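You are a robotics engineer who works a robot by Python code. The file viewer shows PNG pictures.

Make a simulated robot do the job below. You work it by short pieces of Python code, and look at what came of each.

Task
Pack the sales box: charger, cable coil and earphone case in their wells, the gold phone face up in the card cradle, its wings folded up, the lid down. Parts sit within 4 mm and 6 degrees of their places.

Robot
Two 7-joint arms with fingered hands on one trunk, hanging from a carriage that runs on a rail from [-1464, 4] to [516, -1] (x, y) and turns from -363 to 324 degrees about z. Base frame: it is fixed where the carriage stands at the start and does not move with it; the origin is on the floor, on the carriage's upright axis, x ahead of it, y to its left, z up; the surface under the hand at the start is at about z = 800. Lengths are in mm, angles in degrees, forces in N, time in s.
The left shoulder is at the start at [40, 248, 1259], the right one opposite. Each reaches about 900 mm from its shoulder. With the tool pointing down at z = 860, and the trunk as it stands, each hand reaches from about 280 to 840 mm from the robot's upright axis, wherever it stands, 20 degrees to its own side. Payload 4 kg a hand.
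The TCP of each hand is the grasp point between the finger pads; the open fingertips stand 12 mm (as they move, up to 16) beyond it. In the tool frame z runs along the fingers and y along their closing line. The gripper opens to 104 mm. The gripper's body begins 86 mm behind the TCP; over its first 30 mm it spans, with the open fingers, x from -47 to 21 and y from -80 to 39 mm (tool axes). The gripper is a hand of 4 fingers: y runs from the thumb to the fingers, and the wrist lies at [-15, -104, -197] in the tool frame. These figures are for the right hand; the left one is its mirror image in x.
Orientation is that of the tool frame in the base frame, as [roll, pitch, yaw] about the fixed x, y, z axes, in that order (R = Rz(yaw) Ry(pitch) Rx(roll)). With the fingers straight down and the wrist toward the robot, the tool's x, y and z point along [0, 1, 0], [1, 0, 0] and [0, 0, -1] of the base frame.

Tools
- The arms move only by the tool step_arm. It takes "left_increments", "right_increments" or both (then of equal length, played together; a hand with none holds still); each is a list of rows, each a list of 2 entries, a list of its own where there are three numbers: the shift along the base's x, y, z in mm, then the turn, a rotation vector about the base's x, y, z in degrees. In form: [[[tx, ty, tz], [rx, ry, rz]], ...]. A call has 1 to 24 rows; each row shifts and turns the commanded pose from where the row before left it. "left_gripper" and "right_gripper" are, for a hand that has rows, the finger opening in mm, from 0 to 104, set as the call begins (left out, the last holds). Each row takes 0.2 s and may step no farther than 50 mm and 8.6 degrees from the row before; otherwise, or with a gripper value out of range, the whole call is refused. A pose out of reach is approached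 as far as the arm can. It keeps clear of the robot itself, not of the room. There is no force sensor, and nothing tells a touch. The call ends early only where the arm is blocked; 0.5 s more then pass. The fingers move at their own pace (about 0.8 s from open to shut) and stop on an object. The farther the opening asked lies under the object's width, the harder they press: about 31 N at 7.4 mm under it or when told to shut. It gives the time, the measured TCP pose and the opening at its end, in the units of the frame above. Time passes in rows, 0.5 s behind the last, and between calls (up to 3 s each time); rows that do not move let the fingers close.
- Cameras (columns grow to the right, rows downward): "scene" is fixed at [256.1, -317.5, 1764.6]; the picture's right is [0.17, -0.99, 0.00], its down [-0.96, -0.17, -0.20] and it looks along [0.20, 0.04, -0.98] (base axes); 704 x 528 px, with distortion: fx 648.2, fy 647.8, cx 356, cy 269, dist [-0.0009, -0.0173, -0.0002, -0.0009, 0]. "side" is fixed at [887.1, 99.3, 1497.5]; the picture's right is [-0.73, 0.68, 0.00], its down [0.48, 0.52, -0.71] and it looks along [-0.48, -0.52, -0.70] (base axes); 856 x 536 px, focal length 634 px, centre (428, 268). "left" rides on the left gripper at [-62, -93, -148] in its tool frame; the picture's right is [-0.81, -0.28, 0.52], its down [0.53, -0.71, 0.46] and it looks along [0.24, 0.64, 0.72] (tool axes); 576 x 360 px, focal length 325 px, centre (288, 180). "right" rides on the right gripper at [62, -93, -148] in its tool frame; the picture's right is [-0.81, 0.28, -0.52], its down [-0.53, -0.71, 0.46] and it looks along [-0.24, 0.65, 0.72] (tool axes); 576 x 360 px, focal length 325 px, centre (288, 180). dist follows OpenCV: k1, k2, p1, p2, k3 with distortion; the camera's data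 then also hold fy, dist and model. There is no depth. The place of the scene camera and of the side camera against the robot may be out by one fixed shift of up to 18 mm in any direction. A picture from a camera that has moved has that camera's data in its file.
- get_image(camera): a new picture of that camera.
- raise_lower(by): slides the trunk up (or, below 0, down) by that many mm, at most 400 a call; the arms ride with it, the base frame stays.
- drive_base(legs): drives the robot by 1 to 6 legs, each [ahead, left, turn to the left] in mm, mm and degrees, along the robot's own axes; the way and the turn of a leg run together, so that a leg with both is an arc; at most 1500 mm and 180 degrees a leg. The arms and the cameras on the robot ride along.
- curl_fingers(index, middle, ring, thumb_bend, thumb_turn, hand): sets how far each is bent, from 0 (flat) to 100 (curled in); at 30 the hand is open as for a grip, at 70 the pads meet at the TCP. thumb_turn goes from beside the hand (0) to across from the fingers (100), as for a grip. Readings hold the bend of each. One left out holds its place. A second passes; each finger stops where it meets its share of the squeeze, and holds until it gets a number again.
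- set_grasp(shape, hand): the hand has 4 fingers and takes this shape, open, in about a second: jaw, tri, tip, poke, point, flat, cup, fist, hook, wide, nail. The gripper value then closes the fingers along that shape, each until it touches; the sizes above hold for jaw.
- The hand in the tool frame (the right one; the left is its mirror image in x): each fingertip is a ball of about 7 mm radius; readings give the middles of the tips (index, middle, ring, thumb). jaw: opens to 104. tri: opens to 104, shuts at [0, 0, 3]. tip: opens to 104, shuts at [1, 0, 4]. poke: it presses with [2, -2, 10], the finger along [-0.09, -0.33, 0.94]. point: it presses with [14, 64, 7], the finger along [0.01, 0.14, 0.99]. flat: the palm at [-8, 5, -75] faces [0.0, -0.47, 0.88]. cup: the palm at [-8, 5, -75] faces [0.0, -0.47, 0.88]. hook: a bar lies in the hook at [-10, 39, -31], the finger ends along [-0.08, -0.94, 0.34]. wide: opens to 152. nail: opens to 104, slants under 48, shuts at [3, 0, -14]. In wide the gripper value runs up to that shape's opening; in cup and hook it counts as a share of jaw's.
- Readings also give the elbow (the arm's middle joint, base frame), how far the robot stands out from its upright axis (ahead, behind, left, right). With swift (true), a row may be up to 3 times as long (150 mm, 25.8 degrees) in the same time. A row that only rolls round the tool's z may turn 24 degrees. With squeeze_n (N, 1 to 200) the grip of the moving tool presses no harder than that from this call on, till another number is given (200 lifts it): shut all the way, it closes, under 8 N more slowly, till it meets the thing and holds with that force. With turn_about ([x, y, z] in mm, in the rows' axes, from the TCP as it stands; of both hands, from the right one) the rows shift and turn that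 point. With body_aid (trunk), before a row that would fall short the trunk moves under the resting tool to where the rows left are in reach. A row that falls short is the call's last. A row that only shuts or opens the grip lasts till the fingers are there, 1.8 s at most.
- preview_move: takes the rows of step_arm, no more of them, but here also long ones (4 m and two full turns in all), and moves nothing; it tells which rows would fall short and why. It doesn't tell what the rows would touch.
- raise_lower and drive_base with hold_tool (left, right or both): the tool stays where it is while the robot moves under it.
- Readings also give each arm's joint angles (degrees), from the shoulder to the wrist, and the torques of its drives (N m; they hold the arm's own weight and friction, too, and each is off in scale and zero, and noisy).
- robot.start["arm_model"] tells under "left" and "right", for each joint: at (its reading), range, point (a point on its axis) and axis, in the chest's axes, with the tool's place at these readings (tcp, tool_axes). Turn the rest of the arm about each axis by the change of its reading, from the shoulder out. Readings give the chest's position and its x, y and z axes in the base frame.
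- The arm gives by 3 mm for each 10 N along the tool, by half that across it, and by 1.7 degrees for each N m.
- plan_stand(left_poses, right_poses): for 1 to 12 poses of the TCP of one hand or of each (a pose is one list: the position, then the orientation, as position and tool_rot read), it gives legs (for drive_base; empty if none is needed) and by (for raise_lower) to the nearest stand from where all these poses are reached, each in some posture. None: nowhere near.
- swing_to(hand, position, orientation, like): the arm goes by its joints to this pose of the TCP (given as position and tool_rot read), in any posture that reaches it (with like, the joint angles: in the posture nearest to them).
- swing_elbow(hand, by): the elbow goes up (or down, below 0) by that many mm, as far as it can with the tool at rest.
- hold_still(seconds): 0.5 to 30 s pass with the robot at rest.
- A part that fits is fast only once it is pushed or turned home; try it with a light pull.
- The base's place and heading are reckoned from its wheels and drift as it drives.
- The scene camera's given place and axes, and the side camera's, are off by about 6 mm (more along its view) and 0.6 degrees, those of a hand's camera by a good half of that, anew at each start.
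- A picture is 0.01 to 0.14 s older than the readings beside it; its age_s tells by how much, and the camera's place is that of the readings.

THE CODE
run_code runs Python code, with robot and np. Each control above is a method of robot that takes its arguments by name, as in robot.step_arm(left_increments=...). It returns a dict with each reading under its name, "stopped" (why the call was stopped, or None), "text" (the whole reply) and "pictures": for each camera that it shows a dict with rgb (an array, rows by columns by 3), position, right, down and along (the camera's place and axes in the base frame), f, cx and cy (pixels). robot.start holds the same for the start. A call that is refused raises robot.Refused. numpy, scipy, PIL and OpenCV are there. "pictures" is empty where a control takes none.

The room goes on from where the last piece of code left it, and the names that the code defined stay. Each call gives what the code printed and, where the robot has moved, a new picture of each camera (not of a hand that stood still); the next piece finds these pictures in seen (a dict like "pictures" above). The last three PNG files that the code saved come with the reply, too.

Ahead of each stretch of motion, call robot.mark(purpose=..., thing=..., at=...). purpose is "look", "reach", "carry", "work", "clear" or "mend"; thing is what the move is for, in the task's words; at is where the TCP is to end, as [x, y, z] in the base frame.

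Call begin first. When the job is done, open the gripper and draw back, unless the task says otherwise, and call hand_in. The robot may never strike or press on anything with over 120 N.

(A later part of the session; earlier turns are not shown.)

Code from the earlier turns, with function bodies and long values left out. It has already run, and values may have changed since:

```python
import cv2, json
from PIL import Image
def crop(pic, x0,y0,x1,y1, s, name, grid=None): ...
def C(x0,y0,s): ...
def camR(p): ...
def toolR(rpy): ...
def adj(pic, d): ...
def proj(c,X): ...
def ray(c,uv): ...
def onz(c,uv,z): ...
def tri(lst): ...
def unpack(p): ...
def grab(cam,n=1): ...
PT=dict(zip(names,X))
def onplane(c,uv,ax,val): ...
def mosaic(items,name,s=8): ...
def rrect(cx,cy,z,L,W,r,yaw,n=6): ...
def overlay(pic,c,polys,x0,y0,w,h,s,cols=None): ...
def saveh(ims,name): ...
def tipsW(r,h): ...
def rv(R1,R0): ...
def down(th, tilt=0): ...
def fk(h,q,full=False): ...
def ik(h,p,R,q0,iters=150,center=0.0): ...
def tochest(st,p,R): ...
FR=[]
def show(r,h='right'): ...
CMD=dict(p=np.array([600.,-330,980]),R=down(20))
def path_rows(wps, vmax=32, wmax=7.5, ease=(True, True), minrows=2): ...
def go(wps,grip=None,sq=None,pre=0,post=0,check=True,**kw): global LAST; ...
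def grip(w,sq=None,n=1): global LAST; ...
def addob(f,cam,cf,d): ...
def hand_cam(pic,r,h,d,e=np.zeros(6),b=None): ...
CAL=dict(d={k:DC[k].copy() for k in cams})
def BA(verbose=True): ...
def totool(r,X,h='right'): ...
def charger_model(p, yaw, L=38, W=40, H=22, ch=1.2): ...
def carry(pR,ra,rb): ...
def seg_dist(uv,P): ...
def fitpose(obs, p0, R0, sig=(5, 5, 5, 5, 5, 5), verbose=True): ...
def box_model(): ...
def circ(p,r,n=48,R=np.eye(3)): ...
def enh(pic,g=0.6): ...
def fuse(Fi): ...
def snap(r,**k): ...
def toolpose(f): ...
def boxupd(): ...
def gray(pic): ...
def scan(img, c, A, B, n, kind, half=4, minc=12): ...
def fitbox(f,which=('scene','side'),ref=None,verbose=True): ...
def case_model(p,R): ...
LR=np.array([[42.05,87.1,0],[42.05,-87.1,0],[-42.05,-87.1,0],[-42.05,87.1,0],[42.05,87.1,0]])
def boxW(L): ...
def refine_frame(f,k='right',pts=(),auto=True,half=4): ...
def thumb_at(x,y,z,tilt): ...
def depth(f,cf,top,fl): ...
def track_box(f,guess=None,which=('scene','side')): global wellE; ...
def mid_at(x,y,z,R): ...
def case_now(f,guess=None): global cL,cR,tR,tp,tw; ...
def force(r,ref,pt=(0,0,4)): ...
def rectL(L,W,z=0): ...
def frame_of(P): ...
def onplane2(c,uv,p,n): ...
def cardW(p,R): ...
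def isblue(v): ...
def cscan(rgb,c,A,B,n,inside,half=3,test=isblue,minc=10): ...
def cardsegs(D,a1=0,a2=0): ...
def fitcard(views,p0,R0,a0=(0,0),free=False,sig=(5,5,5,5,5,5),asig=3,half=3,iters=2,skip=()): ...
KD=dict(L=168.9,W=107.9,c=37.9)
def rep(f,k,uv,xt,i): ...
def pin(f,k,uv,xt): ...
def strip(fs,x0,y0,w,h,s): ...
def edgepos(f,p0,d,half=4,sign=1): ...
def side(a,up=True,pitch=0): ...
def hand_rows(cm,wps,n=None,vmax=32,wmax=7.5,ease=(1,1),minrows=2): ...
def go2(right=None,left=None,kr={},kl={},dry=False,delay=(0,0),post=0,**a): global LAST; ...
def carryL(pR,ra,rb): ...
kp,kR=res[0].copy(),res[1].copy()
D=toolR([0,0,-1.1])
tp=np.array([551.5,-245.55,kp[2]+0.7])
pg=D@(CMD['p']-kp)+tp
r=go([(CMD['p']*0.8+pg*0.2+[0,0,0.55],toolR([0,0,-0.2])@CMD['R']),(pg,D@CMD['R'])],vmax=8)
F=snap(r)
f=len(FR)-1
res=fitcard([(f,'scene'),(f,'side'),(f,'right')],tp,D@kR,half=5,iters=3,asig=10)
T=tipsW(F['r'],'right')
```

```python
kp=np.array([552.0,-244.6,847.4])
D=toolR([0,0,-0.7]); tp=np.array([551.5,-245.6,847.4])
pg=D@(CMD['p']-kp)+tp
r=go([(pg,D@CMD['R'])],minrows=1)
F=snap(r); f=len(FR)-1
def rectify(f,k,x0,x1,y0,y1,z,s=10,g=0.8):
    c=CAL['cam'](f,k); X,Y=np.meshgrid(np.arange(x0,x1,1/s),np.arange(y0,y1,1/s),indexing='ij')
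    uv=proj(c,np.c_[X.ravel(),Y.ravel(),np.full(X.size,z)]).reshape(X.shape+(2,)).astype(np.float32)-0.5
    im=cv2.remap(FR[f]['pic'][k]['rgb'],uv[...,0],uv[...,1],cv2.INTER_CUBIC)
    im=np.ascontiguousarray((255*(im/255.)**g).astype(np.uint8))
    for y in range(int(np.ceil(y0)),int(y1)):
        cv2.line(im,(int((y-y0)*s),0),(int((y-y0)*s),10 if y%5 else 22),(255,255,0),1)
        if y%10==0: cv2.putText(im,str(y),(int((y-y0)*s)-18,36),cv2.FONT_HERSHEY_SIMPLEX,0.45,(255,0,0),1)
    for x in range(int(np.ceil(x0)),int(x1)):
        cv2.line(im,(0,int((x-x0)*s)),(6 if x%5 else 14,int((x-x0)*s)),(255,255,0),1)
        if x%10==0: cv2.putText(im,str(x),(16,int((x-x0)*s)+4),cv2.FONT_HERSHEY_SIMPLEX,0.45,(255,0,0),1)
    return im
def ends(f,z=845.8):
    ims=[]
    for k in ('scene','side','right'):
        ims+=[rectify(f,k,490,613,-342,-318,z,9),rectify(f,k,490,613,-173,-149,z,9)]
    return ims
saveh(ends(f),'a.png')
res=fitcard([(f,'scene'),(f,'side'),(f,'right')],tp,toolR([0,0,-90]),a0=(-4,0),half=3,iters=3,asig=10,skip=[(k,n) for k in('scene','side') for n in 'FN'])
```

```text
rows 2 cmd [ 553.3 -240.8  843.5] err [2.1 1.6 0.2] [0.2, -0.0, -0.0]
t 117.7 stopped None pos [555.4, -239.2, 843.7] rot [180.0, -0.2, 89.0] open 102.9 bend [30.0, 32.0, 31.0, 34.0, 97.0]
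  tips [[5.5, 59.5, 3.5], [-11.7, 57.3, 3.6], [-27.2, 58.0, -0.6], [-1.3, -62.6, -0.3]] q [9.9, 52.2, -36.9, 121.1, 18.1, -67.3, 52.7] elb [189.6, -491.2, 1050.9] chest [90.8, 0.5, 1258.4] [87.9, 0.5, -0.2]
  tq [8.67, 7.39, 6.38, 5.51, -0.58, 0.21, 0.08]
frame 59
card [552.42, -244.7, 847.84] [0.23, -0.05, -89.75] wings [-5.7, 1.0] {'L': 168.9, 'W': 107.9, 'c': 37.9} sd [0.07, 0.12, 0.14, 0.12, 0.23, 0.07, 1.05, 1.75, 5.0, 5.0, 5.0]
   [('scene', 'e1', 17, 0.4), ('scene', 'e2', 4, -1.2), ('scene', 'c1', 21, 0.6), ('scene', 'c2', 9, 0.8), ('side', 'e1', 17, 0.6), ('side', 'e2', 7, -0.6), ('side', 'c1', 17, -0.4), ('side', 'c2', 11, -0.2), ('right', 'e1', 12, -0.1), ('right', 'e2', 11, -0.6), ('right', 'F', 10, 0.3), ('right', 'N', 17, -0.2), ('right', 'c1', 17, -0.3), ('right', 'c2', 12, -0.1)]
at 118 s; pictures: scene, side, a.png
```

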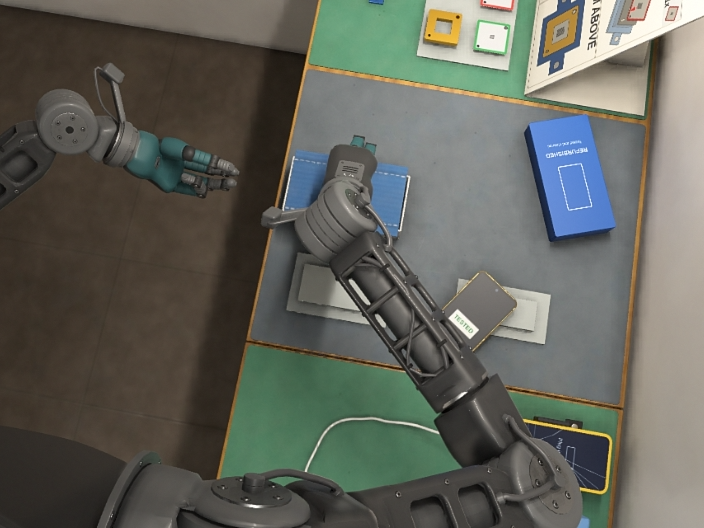

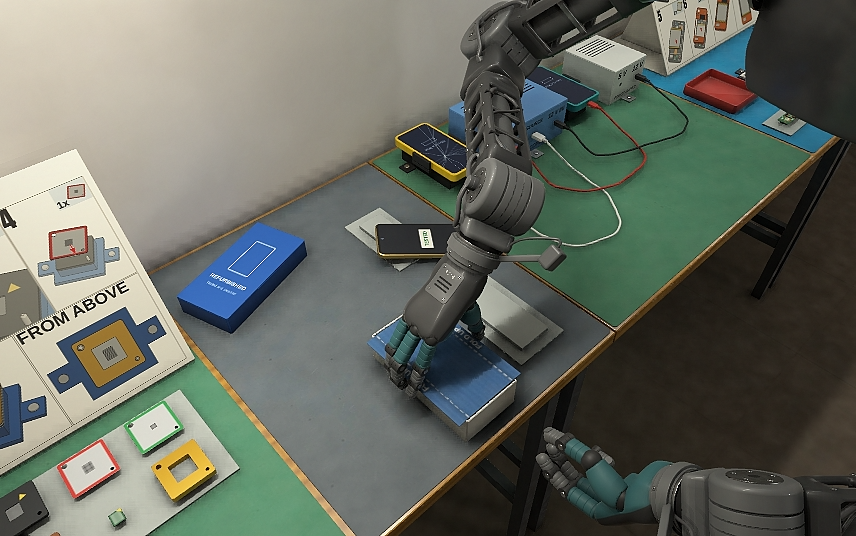

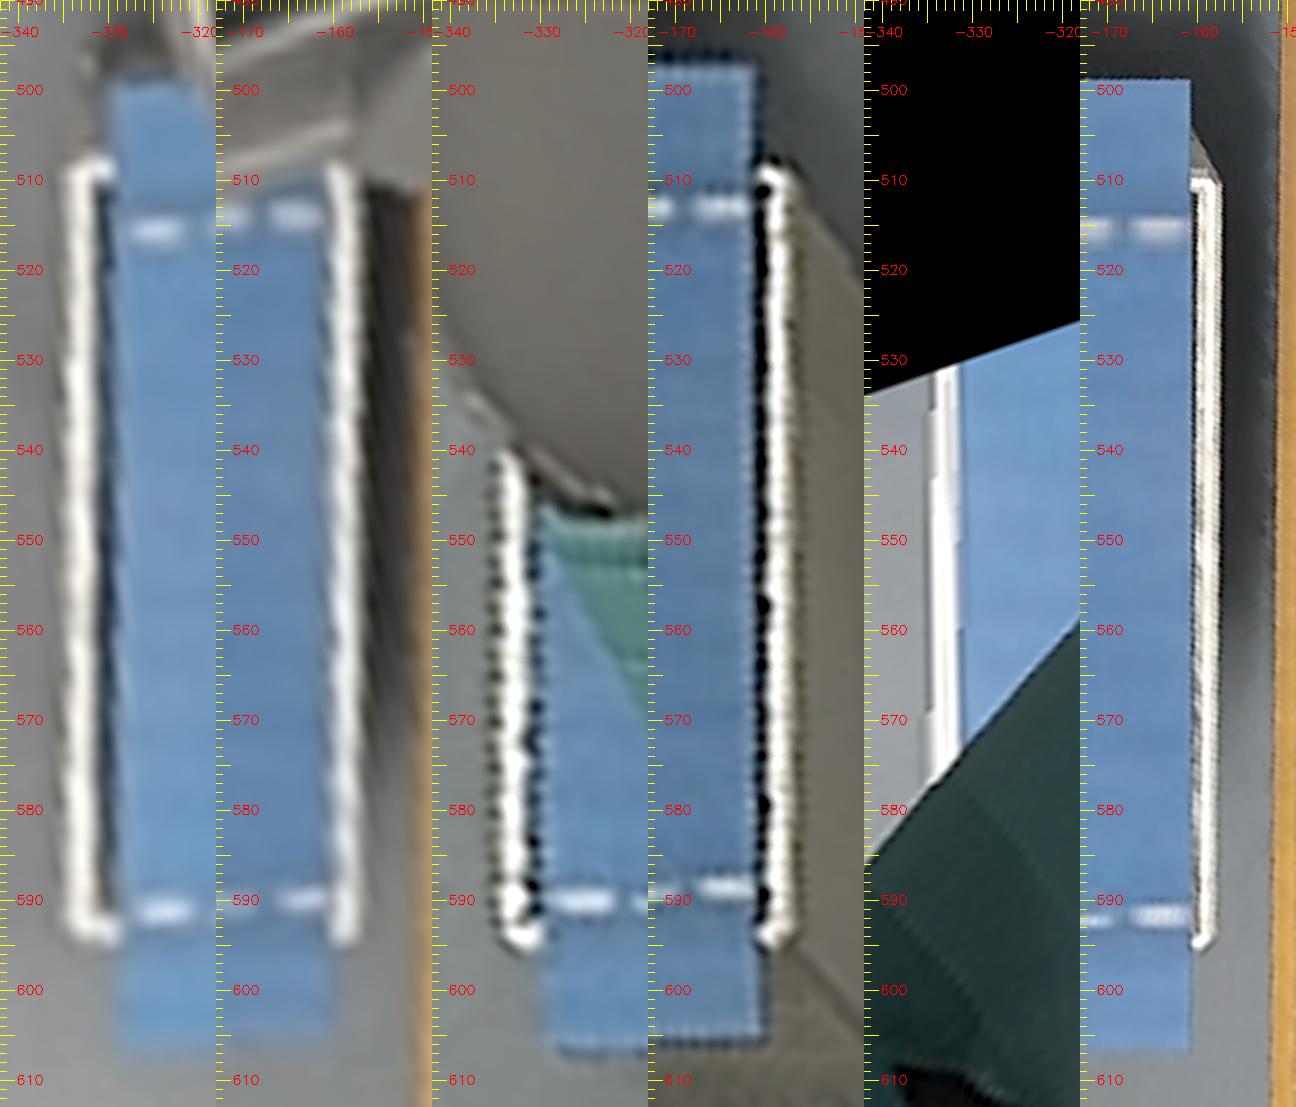

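```python
D=toolR([0,0,-0.35])
r=go([(CMD['p']+[-0.7,-1.1,0],D@CMD['R'])],minrows=1)
F=snap(r); f=len(FR)-1
saveh(ends(f),'a.png')
res=fitcard([(f,'scene'),(f,'side'),(f,'right')],tp,toolR([0,0,-90]),a0=(-4,0),half=3,iters=3,asig=10,skip=[(k,n) for k in('scene','side') for n in 'FN'])
```

```text
rows 2 cmd [ 552.6 -241.9  843.5] err [0.9 0.1 2.2] [0.2, -0.0, -0.05]
t 118.4 stopped None pos [553.5, -241.8, 845.7] rot [180.0, -0.2, 88.6] open 102.0 bend [30.0, 32.0, 31.0, 28.0, 97.0]
  tips [[5.5, 58.5, 2.7], [-11.7, 57.3, 3.6], [-27.2, 58.0, -0.6], [-0.2, -64.2, 0.2]] q [9.5, 52.5, -36.5, 121.4, 18.0, -67.4, 53.2] elb [190.2, -495.6, 1054.0] chest [90.8, 0.4, 1258.4] [87.9, 0.5, -0.2]
  tq [9.55, 7.75, 5.99, 5.53, -0.37, 0.23, 0.01]
frame 60
card [550.81, -247.46, 847.38] [0.69, -0.27, -90.3] wings [-4.0, -0.4] {'L': 168.9, 'W': 107.9, 'c': 37.9} sd [0.07, 0.11, 0.15, 0.13, 0.24, 0.06, 1.07, 1.67, 5.0, 5.0, 5.0]
   [('scene', 'e1', 17, 0.2), ('scene', 'e2', 4, -0.2), ('scene', 'c1', 21, -0.0), ('scene', 'c2', 11, 0.0), ('side', 'e1', 17, 0.1), ('side', 'e2', 7, 0.1), ('side', 'c1', 18, -0.7), ('side', 'c2', 12, -0.0), ('right', 'e1', 12, -0.1), ('right', 'e2', 11, 0.1), ('right', 'F', 10, 0.7), ('right', 'N', 18, -0.1), ('right', 'c1', 18, -0.5), ('right', 'c2', 11, 0.3)]
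at 118 s; pictures: scene, side, a.png
```

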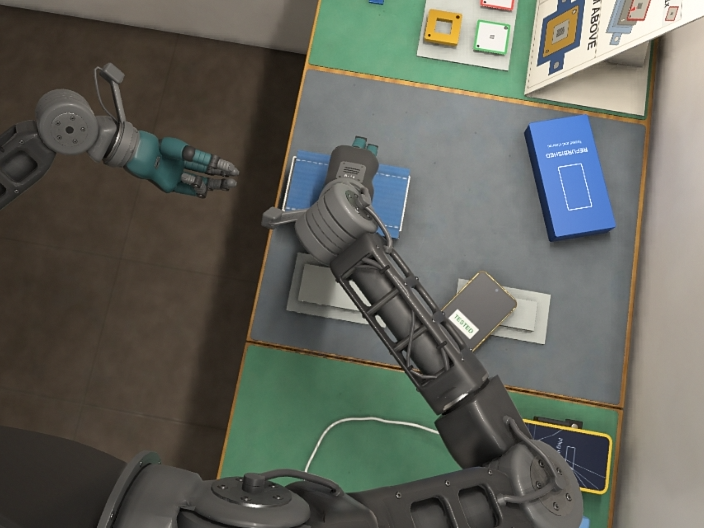

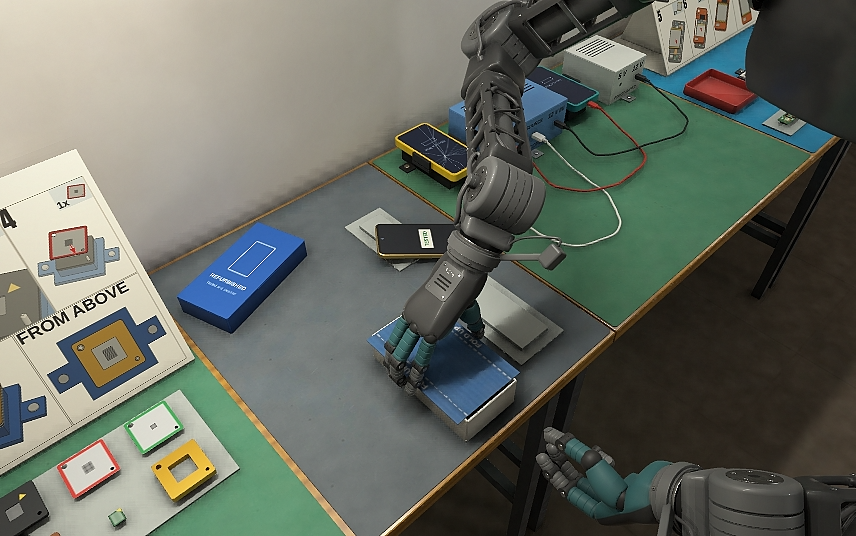

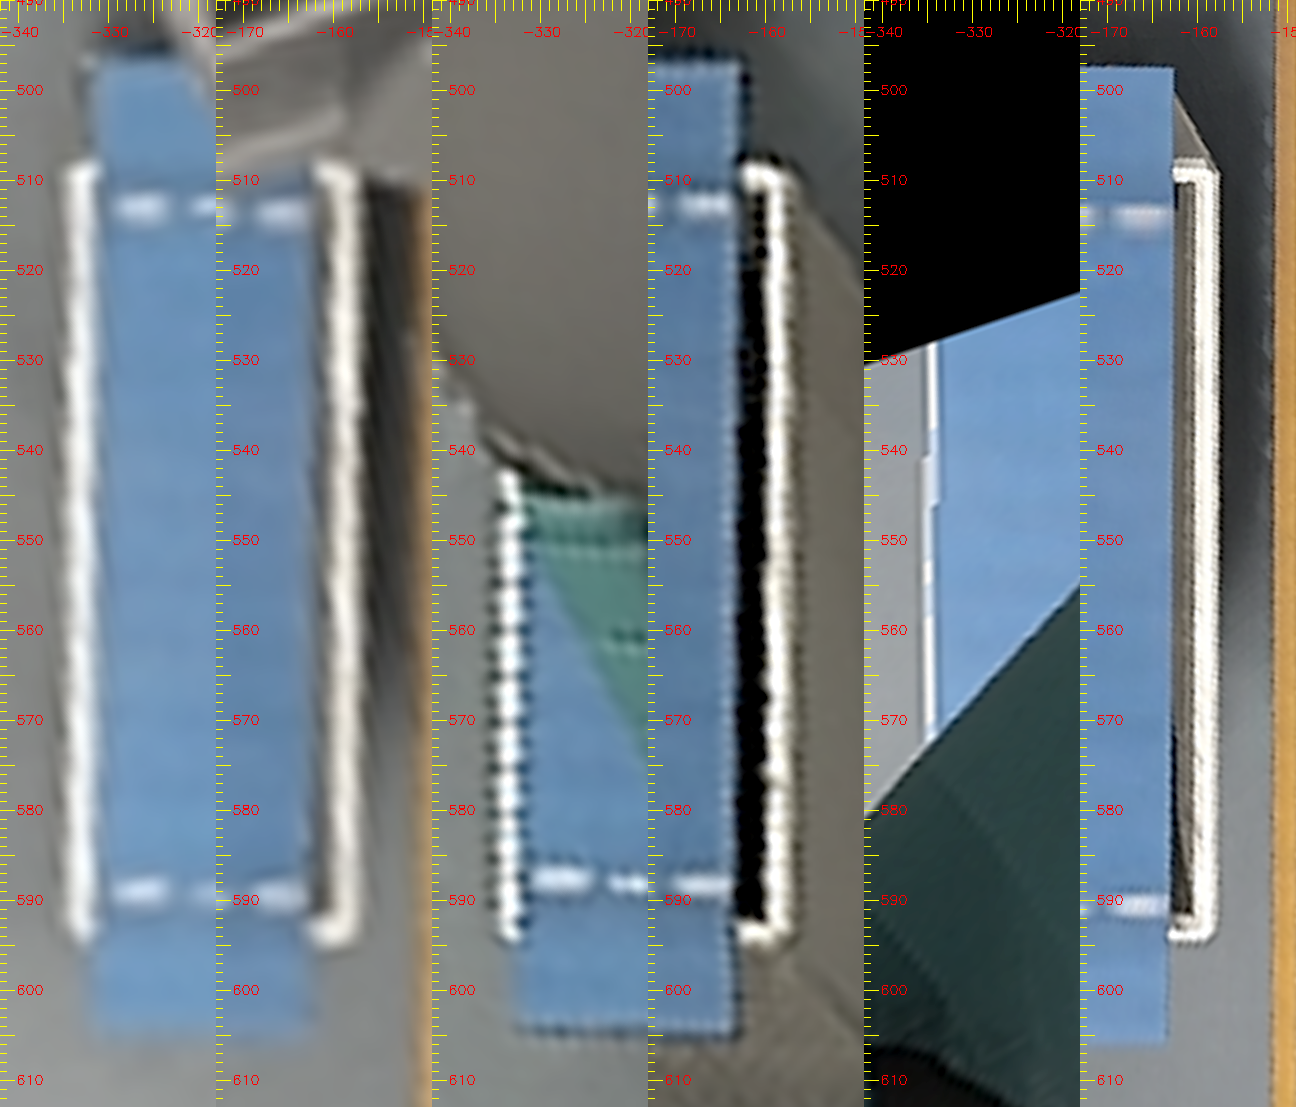

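```python
r=go([(CMD['p']+[0.5,1.6,0],toolR([0,0,0.15])@CMD['R'])],minrows=2)
F=snap(r); f=len(FR)-1
saveh(ends(f),'a.png')
res=fitcard([(f,'scene'),(f,'side'),(f,'right')],tp,toolR([0,0,-90]),a0=(-4,0),half=3,iters=3,asig=10,skip=[(k,n) for k in('scene','side') for n in 'FN'])
```

```text
rows 2 cmd [ 553.1 -240.3  843.5] err [ 1.7 -1.   0.9] [0.2, 0.1, -0.2]
t 119.1 stopped None pos [554.8, -241.3, 844.4] rot [-179.9, -0.2, 88.6] open 101.9 bend [30.0, 32.0, 31.0, 25.0, 97.0]
  tips [[5.5, 58.5, 2.7], [-11.7, 57.3, 3.6], [-27.2, 58.0, -0.6], [-0.2, -64.2, 0.2]] q [9.6, 52.2, -36.7, 121.4, 17.8, -67.6, 53.2] elb [190.1, -495.5, 1050.8] chest [90.9, 0.3, 1258.4] [87.9, 0.5, -0.2]
  tq [8.99, 6.59, 5.42, 5.53, -0.37, 0.36, 0.11]
frame 61
card [550.83, -246.84, 847.31] [0.54, -0.16, -90.41] wings [-3.8, -0.7] {'L': 168.9, 'W': 107.9, 'c': 37.9} sd [0.07, 0.1, 0.15, 0.12, 0.24, 0.06, 1.06, 1.66, 5.0, 5.0, 5.0]
   [('scene', 'e1', 17, 0.2), ('scene', 'e2', 5, -0.2), ('scene', 'c1', 21, 0.2), ('scene', 'c2', 11, -0.0), ('side', 'e1', 17, 0.2), ('side', 'e2', 7, -0.2), ('side', 'c1', 18, -0.5), ('side', 'c2', 11, 0.0), ('right', 'e1', 11, -0.0), ('right', 'e2', 11, -0.2), ('right', 'F', 11, 0.1), ('right', 'N', 18, -0.1), ('right', 'c1', 17, -0.4), ('right', 'c2', 11, 0.2)]
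at 119 s; pictures: scene, side, a.png
```

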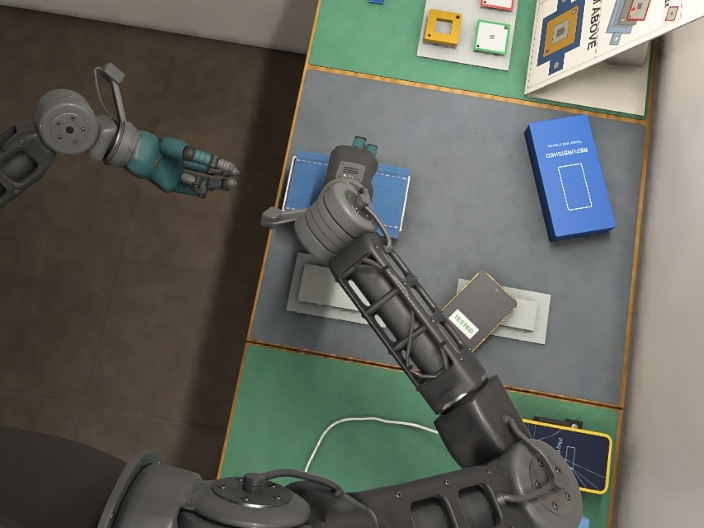

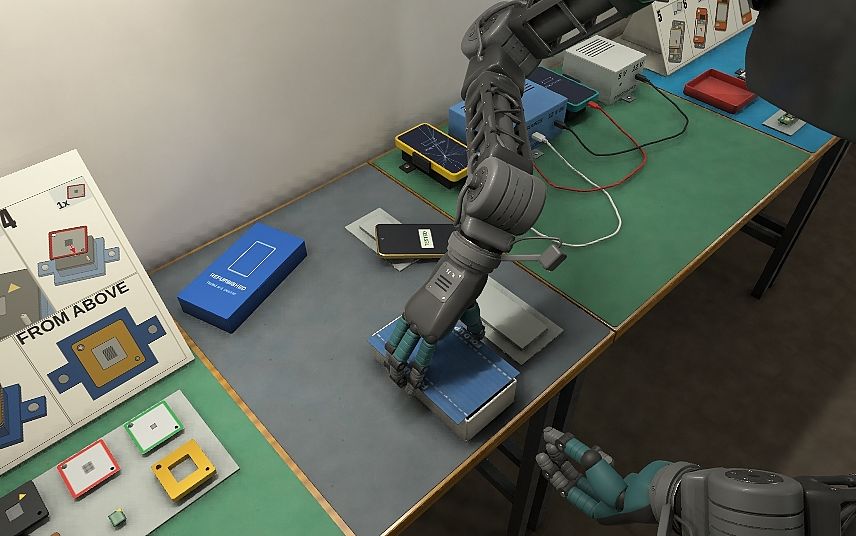

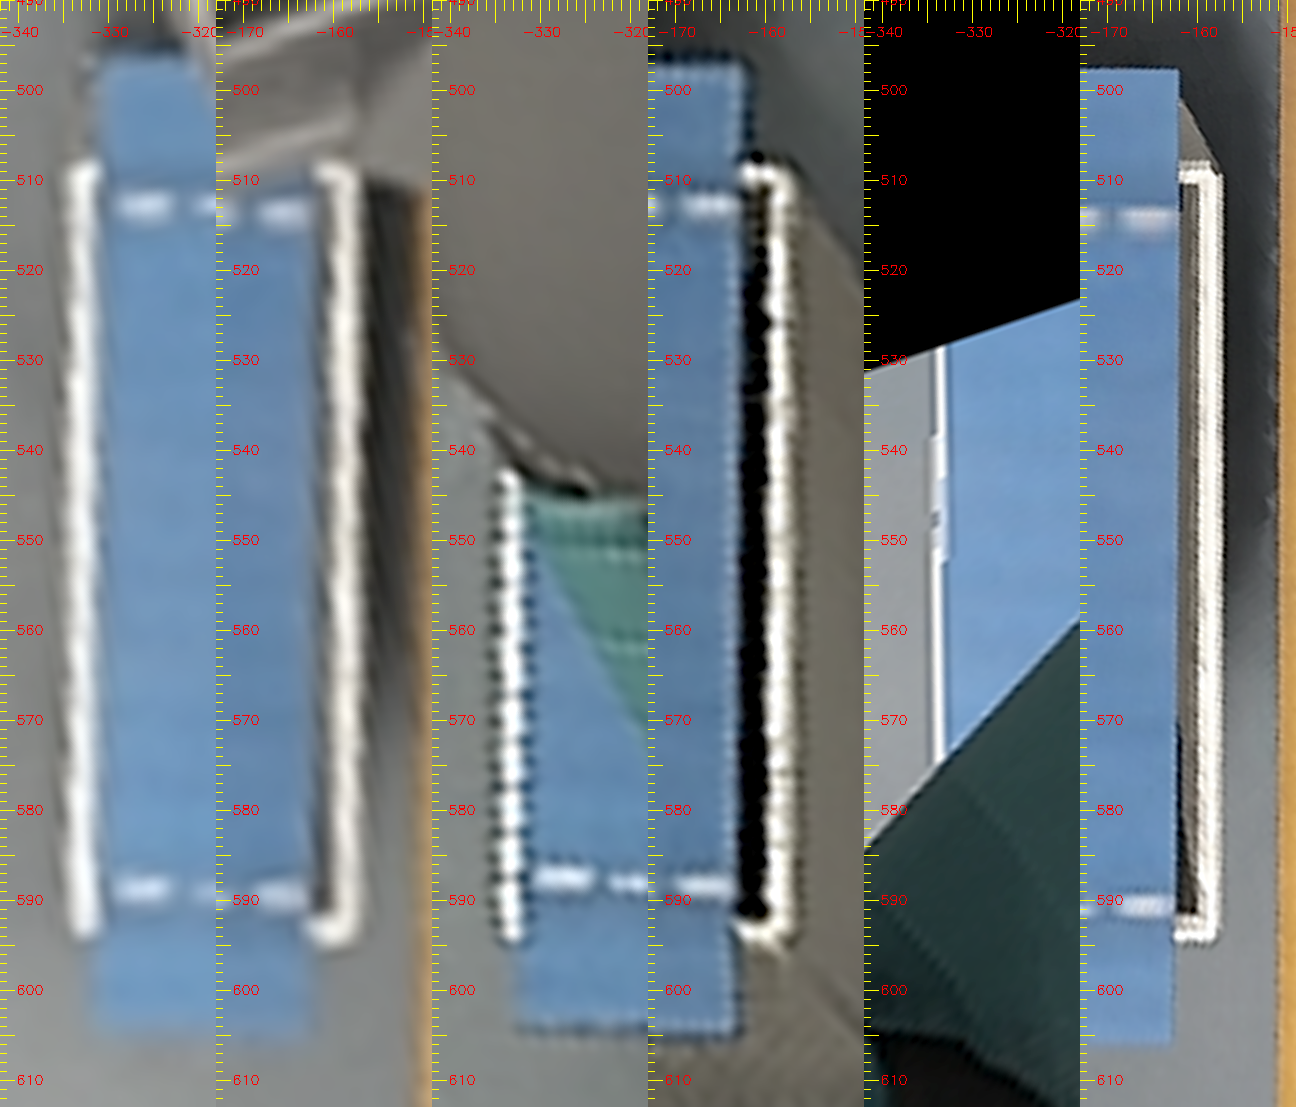

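```python
r=go([(CMD['p']+[0.3,0.6,1.3],toolR([0,0,0.15])@CMD['R'])],minrows=1)
F=snap(r); f=len(FR)-1
saveh(ends(f),'a.png')
res=fitcard([(f,'scene'),(f,'side'),(f,'right')],tp,toolR([0,0,-90]),a0=(-4,0),half=3,iters=3,asig=10,skip=[(k,n) for k in('scene','side') for n in 'FN'])
```

```text
rows 2 cmd [ 553.4 -239.7  844.8] err [ 1.4 -1.2  0.6] [0.3, -0.01, 0.15]
t 119.7 stopped None pos [554.8, -240.9, 845.4] rot [-180.0, -0.3, 89.1] open 101.9 bend [30.0, 32.0, 31.0, 25.0, 97.0]
  tips [[5.5, 58.5, 2.7], [-11.7, 57.3, 3.6], [-27.2, 58.0, -0.6], [-0.2, -64.2, 0.2]] q [9.7, 52.3, -36.8, 121.4, 18.1, -67.5, 52.8] elb [191.3, -493.5, 1055.6] chest [90.8, 0.3, 1258.4] [87.9, 0.6, -0.2]
  tq [9.51, 6.62, 5.6, 6.12, -0.41, 0.38, 0.0]
frame 62
card [550.89, -244.68, 848.41] [0.47, -0.31, -90.46] wings [-4.6, -2.9] {'L': 168.9, 'W': 107.9, 'c': 37.9} sd [0.09, 0.12, 0.2, 0.17, 0.26, 0.08, 1.14, 1.82, 5.0, 5.0, 5.0]
   [('scene', 'e1', 17, 0.8), ('scene', 'e2', 3, 0.6), ('scene', 'c1', 20, 0.8), ('scene', 'c2', 11, 0.8), ('side', 'e1', 17, 0.2), ('side', 'e2', 7, -0.2), ('side', 'c1', 16, -0.8), ('side', 'c2', 9, -0.2), ('right', 'e1', 12, -0.4), ('right', 'e2', 11, -0.2), ('right', 'F', 8, 1.3), ('right', 'N', 17, -0.3), ('right', 'c1', 20, -0.3), ('right', 'c2', 12, -0.1)]
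at 120 s; pictures: scene, side, a.png
```

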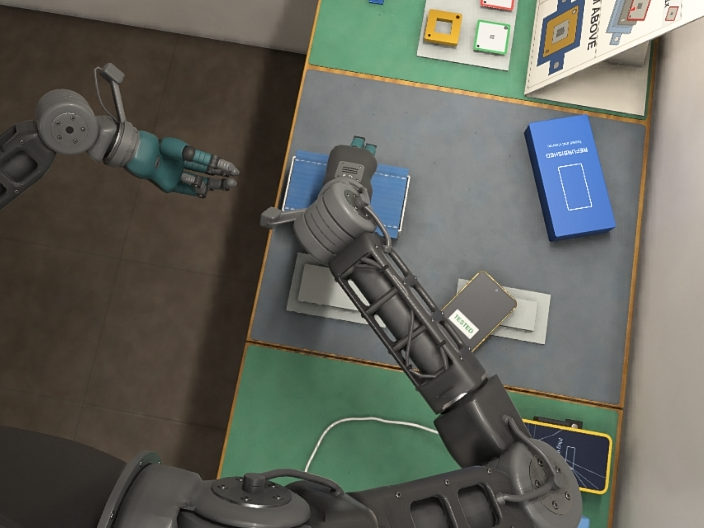

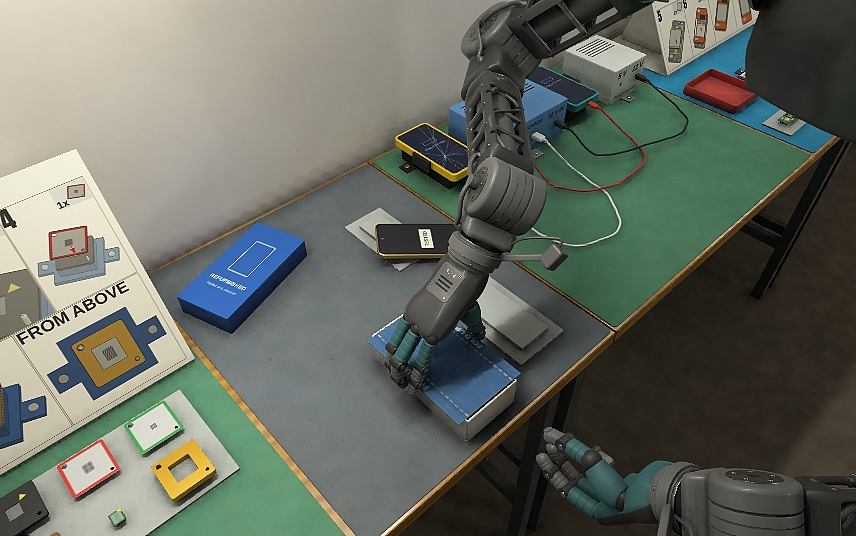

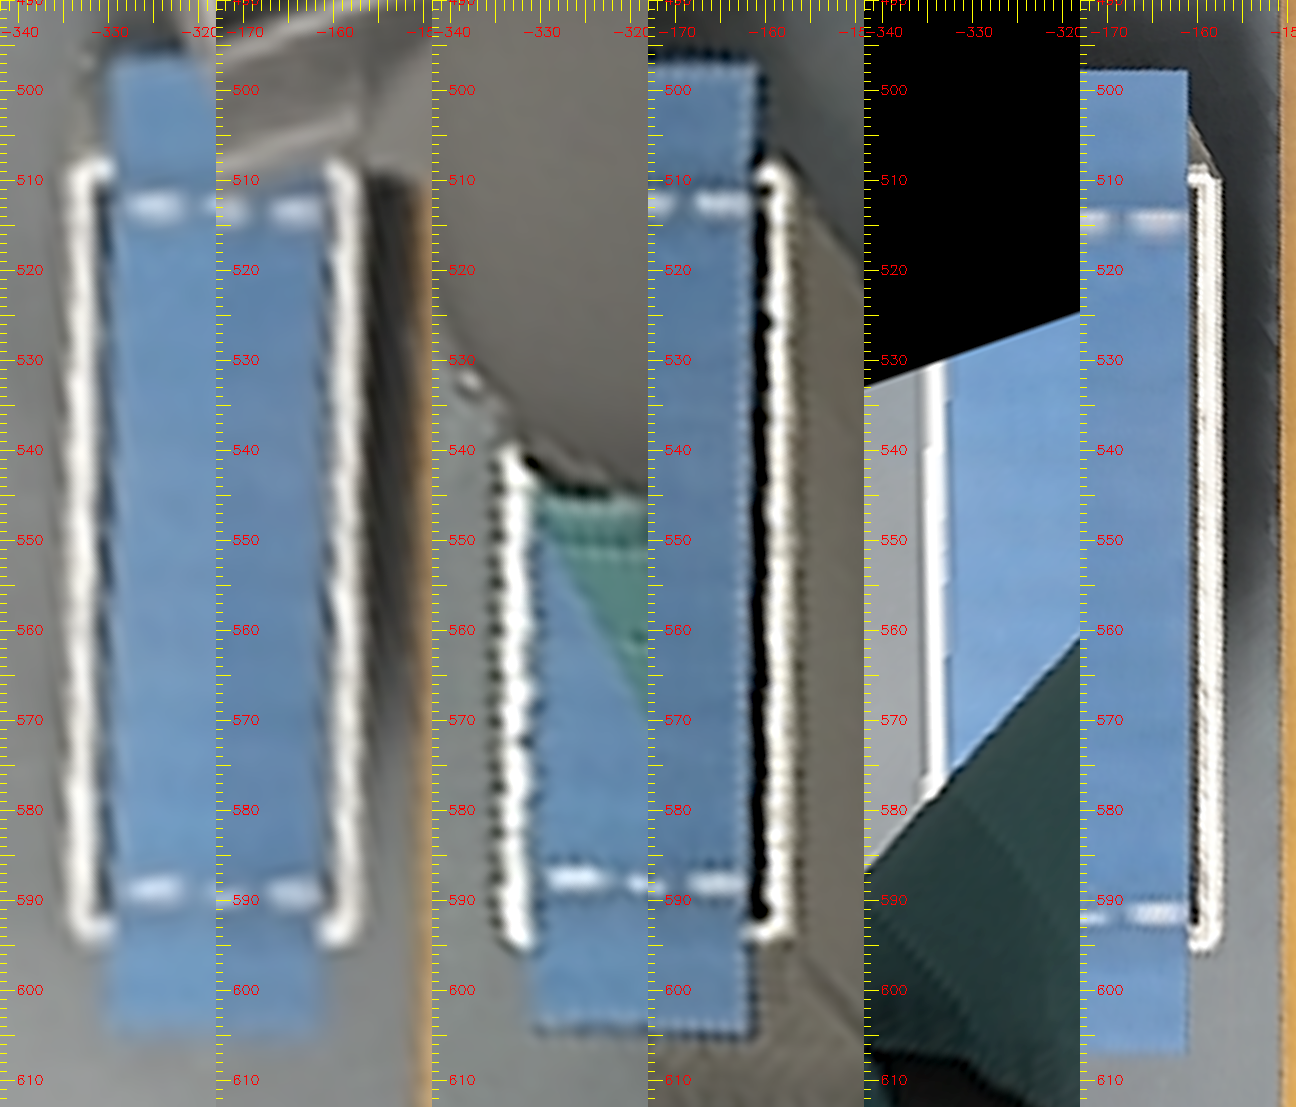

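```python
robot.mark(purpose='clear',thing='card cradle',at=[545.0,-250.0,885.0])
r=grip(118,sq=2)
F=snap(r); f=len(FR)-1
saveh(ends(f),'a.png')
res=fitcard([(f,'scene'),(f,'side'),(f,'right')],tp,toolR([0,0,-90]),a0=(0,0),half=3,iters=3,asig=10,skip=[(k,n) for k in('scene','side') for n in 'FN'])
```

```text
t 121.1 stopped None pos [553.6, -238.8, 844.1] rot [-180.0, -0.3, 89.1] open 114.2 bend [25.0, 26.0, 26.0, 10.0, 98.0]
  tips [[5.8, 64.3, -0.2], [-11.3, 66.5, -0.7], [-28.4, 65.8, -4.3], [-0.4, -67.2, -2.2]] q [9.7, 52.2, -36.8, 121.4, 18.0, -67.5, 52.8] elb [193.7, -493.8, 1054.0] chest [90.8, 0.5, 1258.4] [87.9, 0.5, -0.2]
  tq [9.94, 7.4, 6.43, 5.81, -0.52, 0.43, 0.02]
  err [ 0.2  0.9 -0.7]
frame 63
card [548.72, -243.74, 847.55] [0.58, -0.25, -90.18] wings [-1.4, 0.9] {'L': 168.9, 'W': 107.9, 'c': 37.9} sd [0.07, 0.11, 0.15, 0.13, 0.24, 0.07, 1.08, 1.68, 5.0, 5.0, 5.0]
   [('scene', 'e1', 17, 0.4), ('scene', 'e2', 2, -0.1), ('scene', 'c1', 21, 0.2), ('scene', 'c2', 10, 0.2), ('side', 'e1', 15, 0.4), ('side', 'e2', 6, -0.0), ('side', 'c1', 15, -0.8), ('side', 'c2', 10, -0.1), ('right', 'e1', 13, -0.1), ('right', 'e2', 12, -0.1), ('right', 'F', 8, 0.5), ('right', 'N', 17, -0.0), ('right', 'c1', 21, 0.1), ('right', 'c2', 11, 0.1)]
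at 121 s; pictures: scene, right, side, a.png
```

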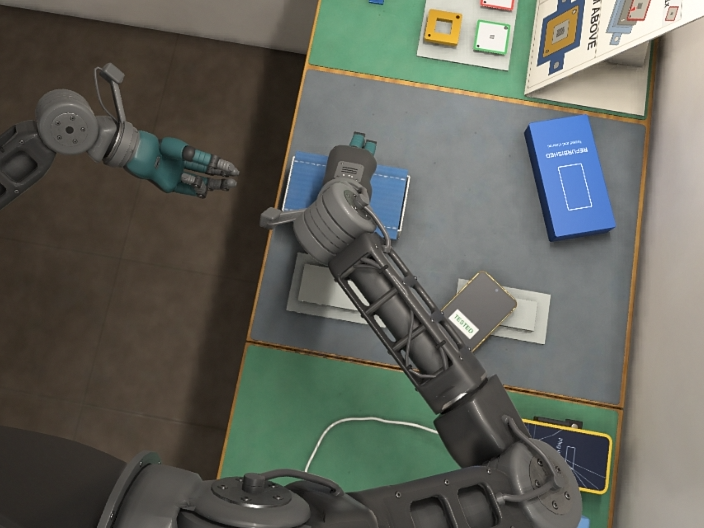

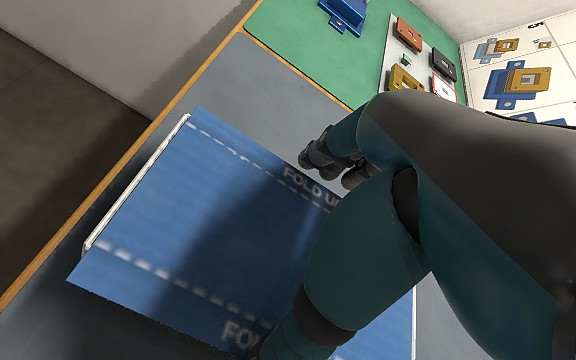

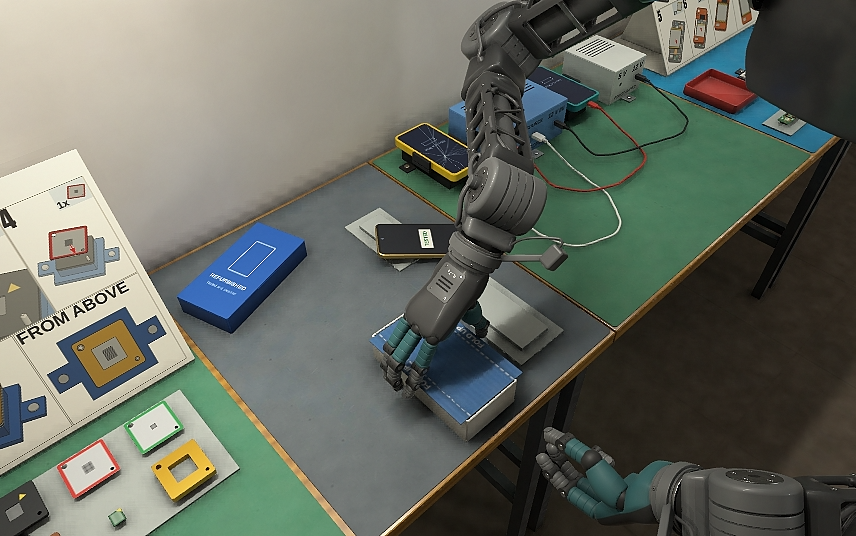

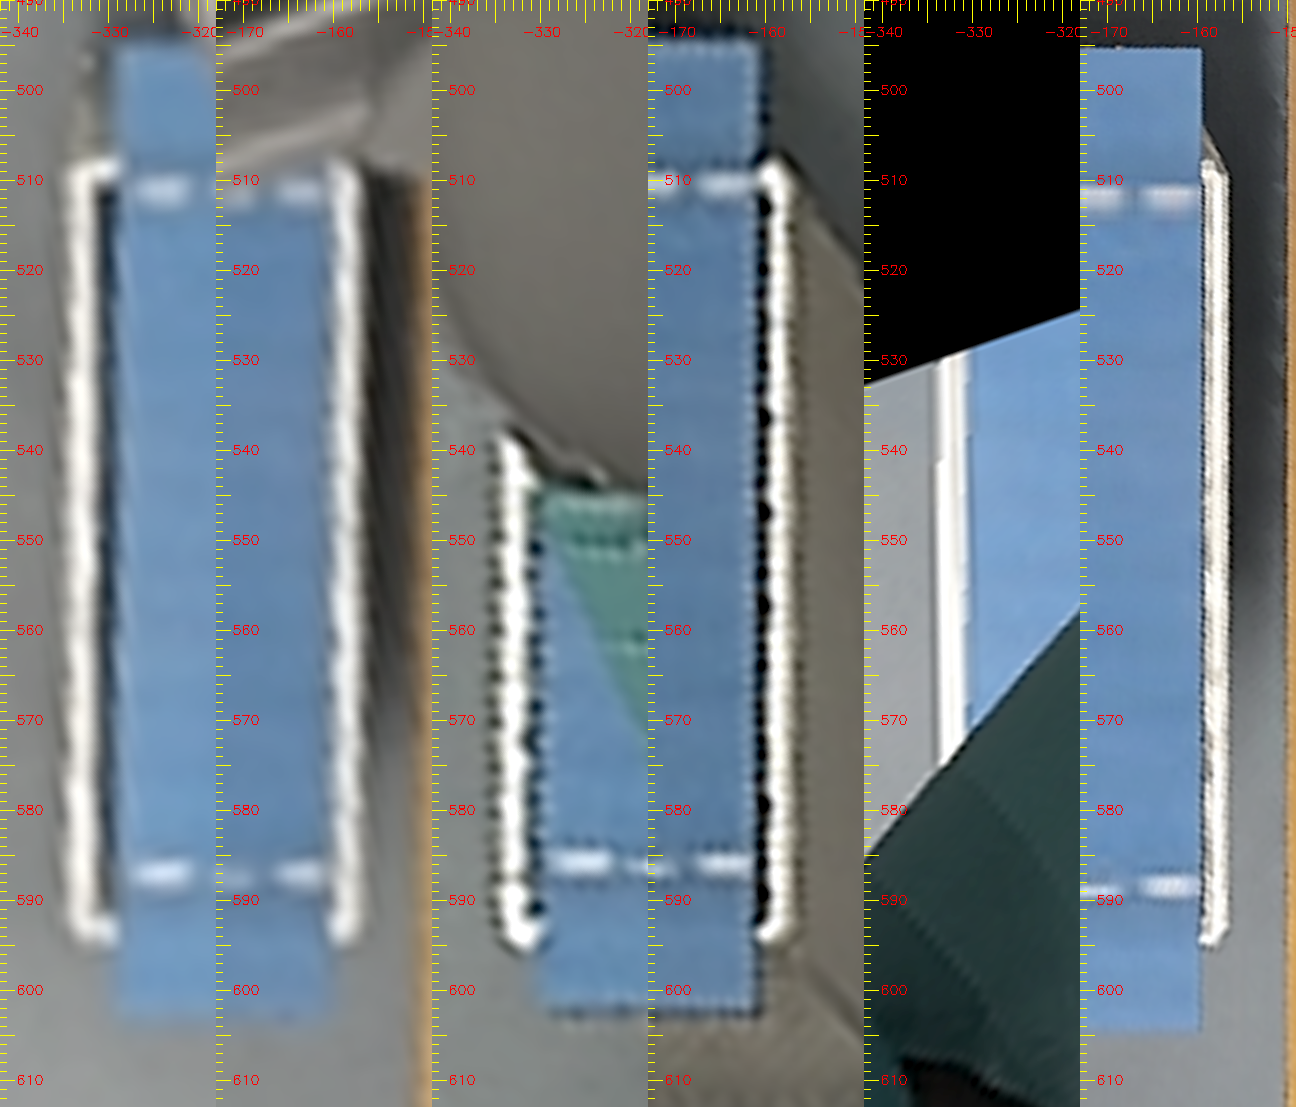

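```python
T=tipsW(FR[63]['r'],'right'); print((T-res[0])@res[1])
robot.mark(purpose='mend',thing='card cradle',at=(CMD['p']+[3.6,-1.6,-1.2]).round(1).tolist())
r=go([(CMD['p']+[3.6,-1.6,-1.2],CMD['R'])],minrows=3)
F=snap(r); f=len(FR)-1
saveh(ends(f),'a.png')
res=fitcard([(f,'scene'),(f,'side'),(f,'right')],tp,toolR([0,0,-90]),a0=(0,0),half=3,iters=3,asig=10,skip=[(k,n) for k in('scene','side') for n in 'FN'])
```

```text
[[-10.1  69.4  -2.9]
 [  7.   71.4  -2.6]
 [ 24.2  70.5   0.9]
 [ -5.5 -62.1   0.3]]
rows 3 cmd [ 557.  -241.3  843.6] err [ 0.  -0.3 -0.1] [0.3, -0.01, 0.15]
t 122.0 stopped None pos [557.0, -241.6, 843.5] rot [-180.0, -0.3, 89.1] open 114.2 bend [26.0, 26.0, 26.0, 11.0, 98.0]
  tips [[5.8, 64.3, -0.2], [-11.3, 66.5, -0.7], [-28.4, 65.8, -4.3], [-0.4, -67.2, -2.2]] q [10.1, 52.1, -36.7, 120.7, 18.5, -67.2, 52.3] elb [191.4, -492.1, 1054.4] chest [90.7, 0.4, 1258.4] [87.9, 0.5, -0.2]
  tq [10.07, 7.85, 6.57, 5.81, -0.45, 0.5, 0.01]
frame 64
card [551.97, -244.78, 846.53] [0.61, -0.56, -89.42] wings [-1.3, 1.0] {'L': 168.9, 'W': 107.9, 'c': 37.9} sd [0.08, 0.18, 0.16, 0.14, 0.25, 0.07, 1.13, 1.68, 5.0, 5.0, 5.0]
   [('scene', 'e1', 17, -0.8), ('scene', 'e2', 2, -1.0), ('scene', 'c1', 20, -0.8), ('scene', 'c2', 7, -0.6), ('side', 'e1', 14, -0.0), ('side', 'e2', 8, 0.2), ('side', 'c1', 16, -0.5), ('side', 'c2', 12, 0.2), ('right', 'e1', 14, 0.3), ('right', 'e2', 12, 0.2), ('right', 'F', 7, 0.3), ('right', 'N', 8, -0.2), ('right', 'c1', 23, -0.1), ('right', 'c2', 14, 0.6)]
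at 122 s; pictures: scene, right, side, a.png
```

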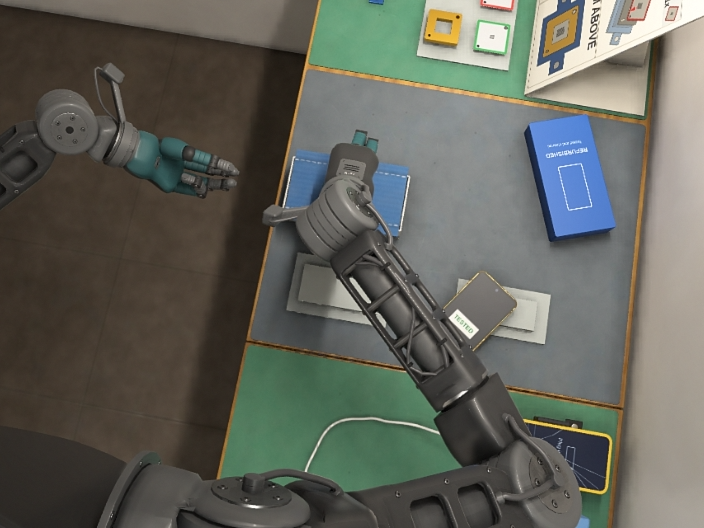

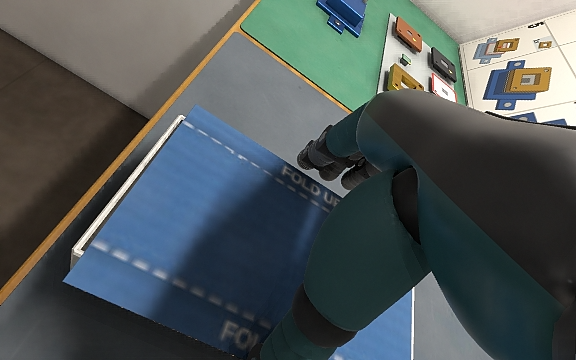

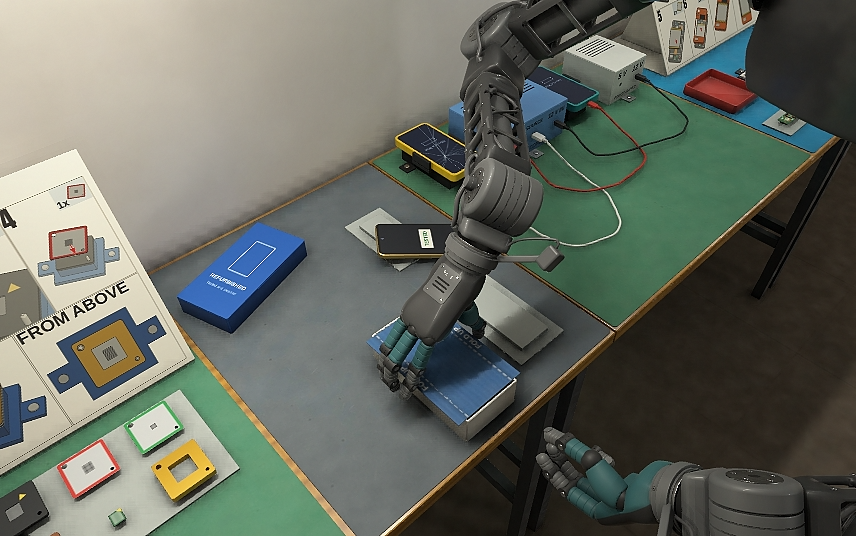

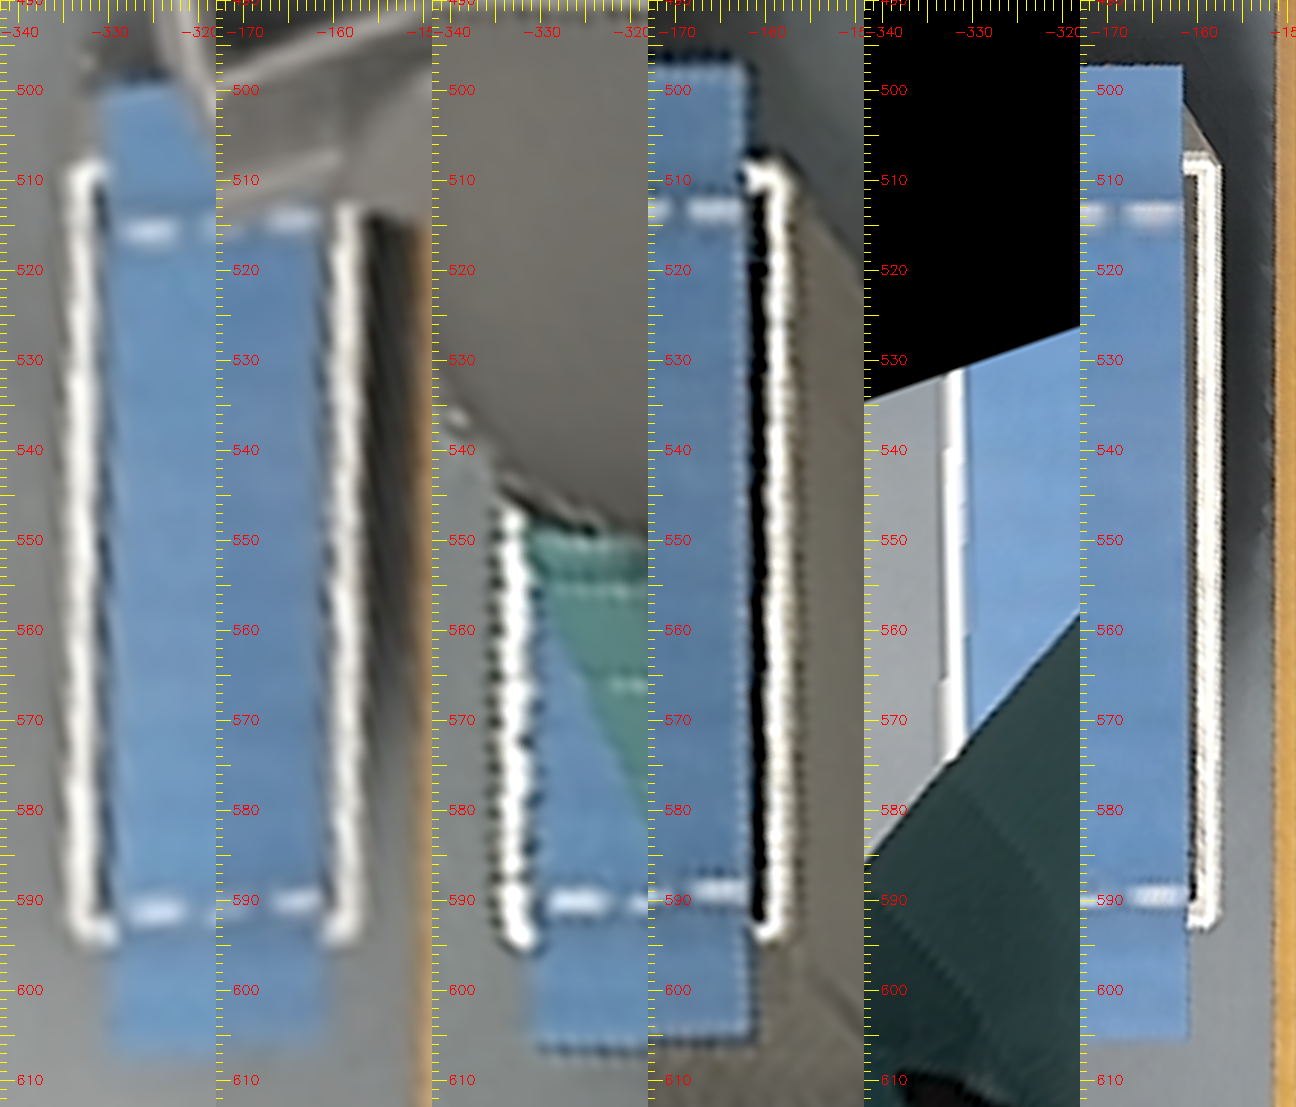

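```python
kpB,kRB=np.array([552.3,-245.8,846.6]),toolR([0,0,-89.55])
for i in (0,1,2,3,7,12,32,50,51,52): 
    pass
saveh([overlay(FR[52]['pic']['scene'],CAL['cam'](52,'scene'),[],400,262,160,125,6),overlay(FR[64]['pic']['scene'],CAL['cam'](64,'scene'),[],400,262,130,125,6)],'a.png')
Image.fromarray(overlay(enh(FR[32]['pic']['side']),CAL['cam'](32,'side'),[],340,200,150,80,11)).save('b.png')
Image.fromarray(overlay(enh(FR[48]['pic']['right']),CAL['cam'](48,'right'),[],0,0,130,160,7)).save('c.png')
print([ (k,np.round(PT[k],1)) for k in PT if k.startswith(('lab','dot','ps','pt'))])
```

```text
[('lab1', array([ 414.8, -435.1,  818.1])), ('lab2', array([ 389.8, -470. ,  819.7])), ('lab3', array([ 373.9, -459.3,  818.4])), ('lab4', array([ 398.8, -423.8,  816.8])), ('dot', array([ 450.4, -486.4,  826.1])), ('psFR', array([ 462.5, -571.3,  802.7])), ('psNR', array([ 387.7, -570.9,  802.7])), ('psFL', array([ 462.9, -432.2,  802.7])), ('ptFR', array([ 447.3, -550.9,  809.6])), ('ptNR', array([ 400.5, -550.1,  813.9]))]
at 122 s; pictures: a.png, b.png, c.png
```

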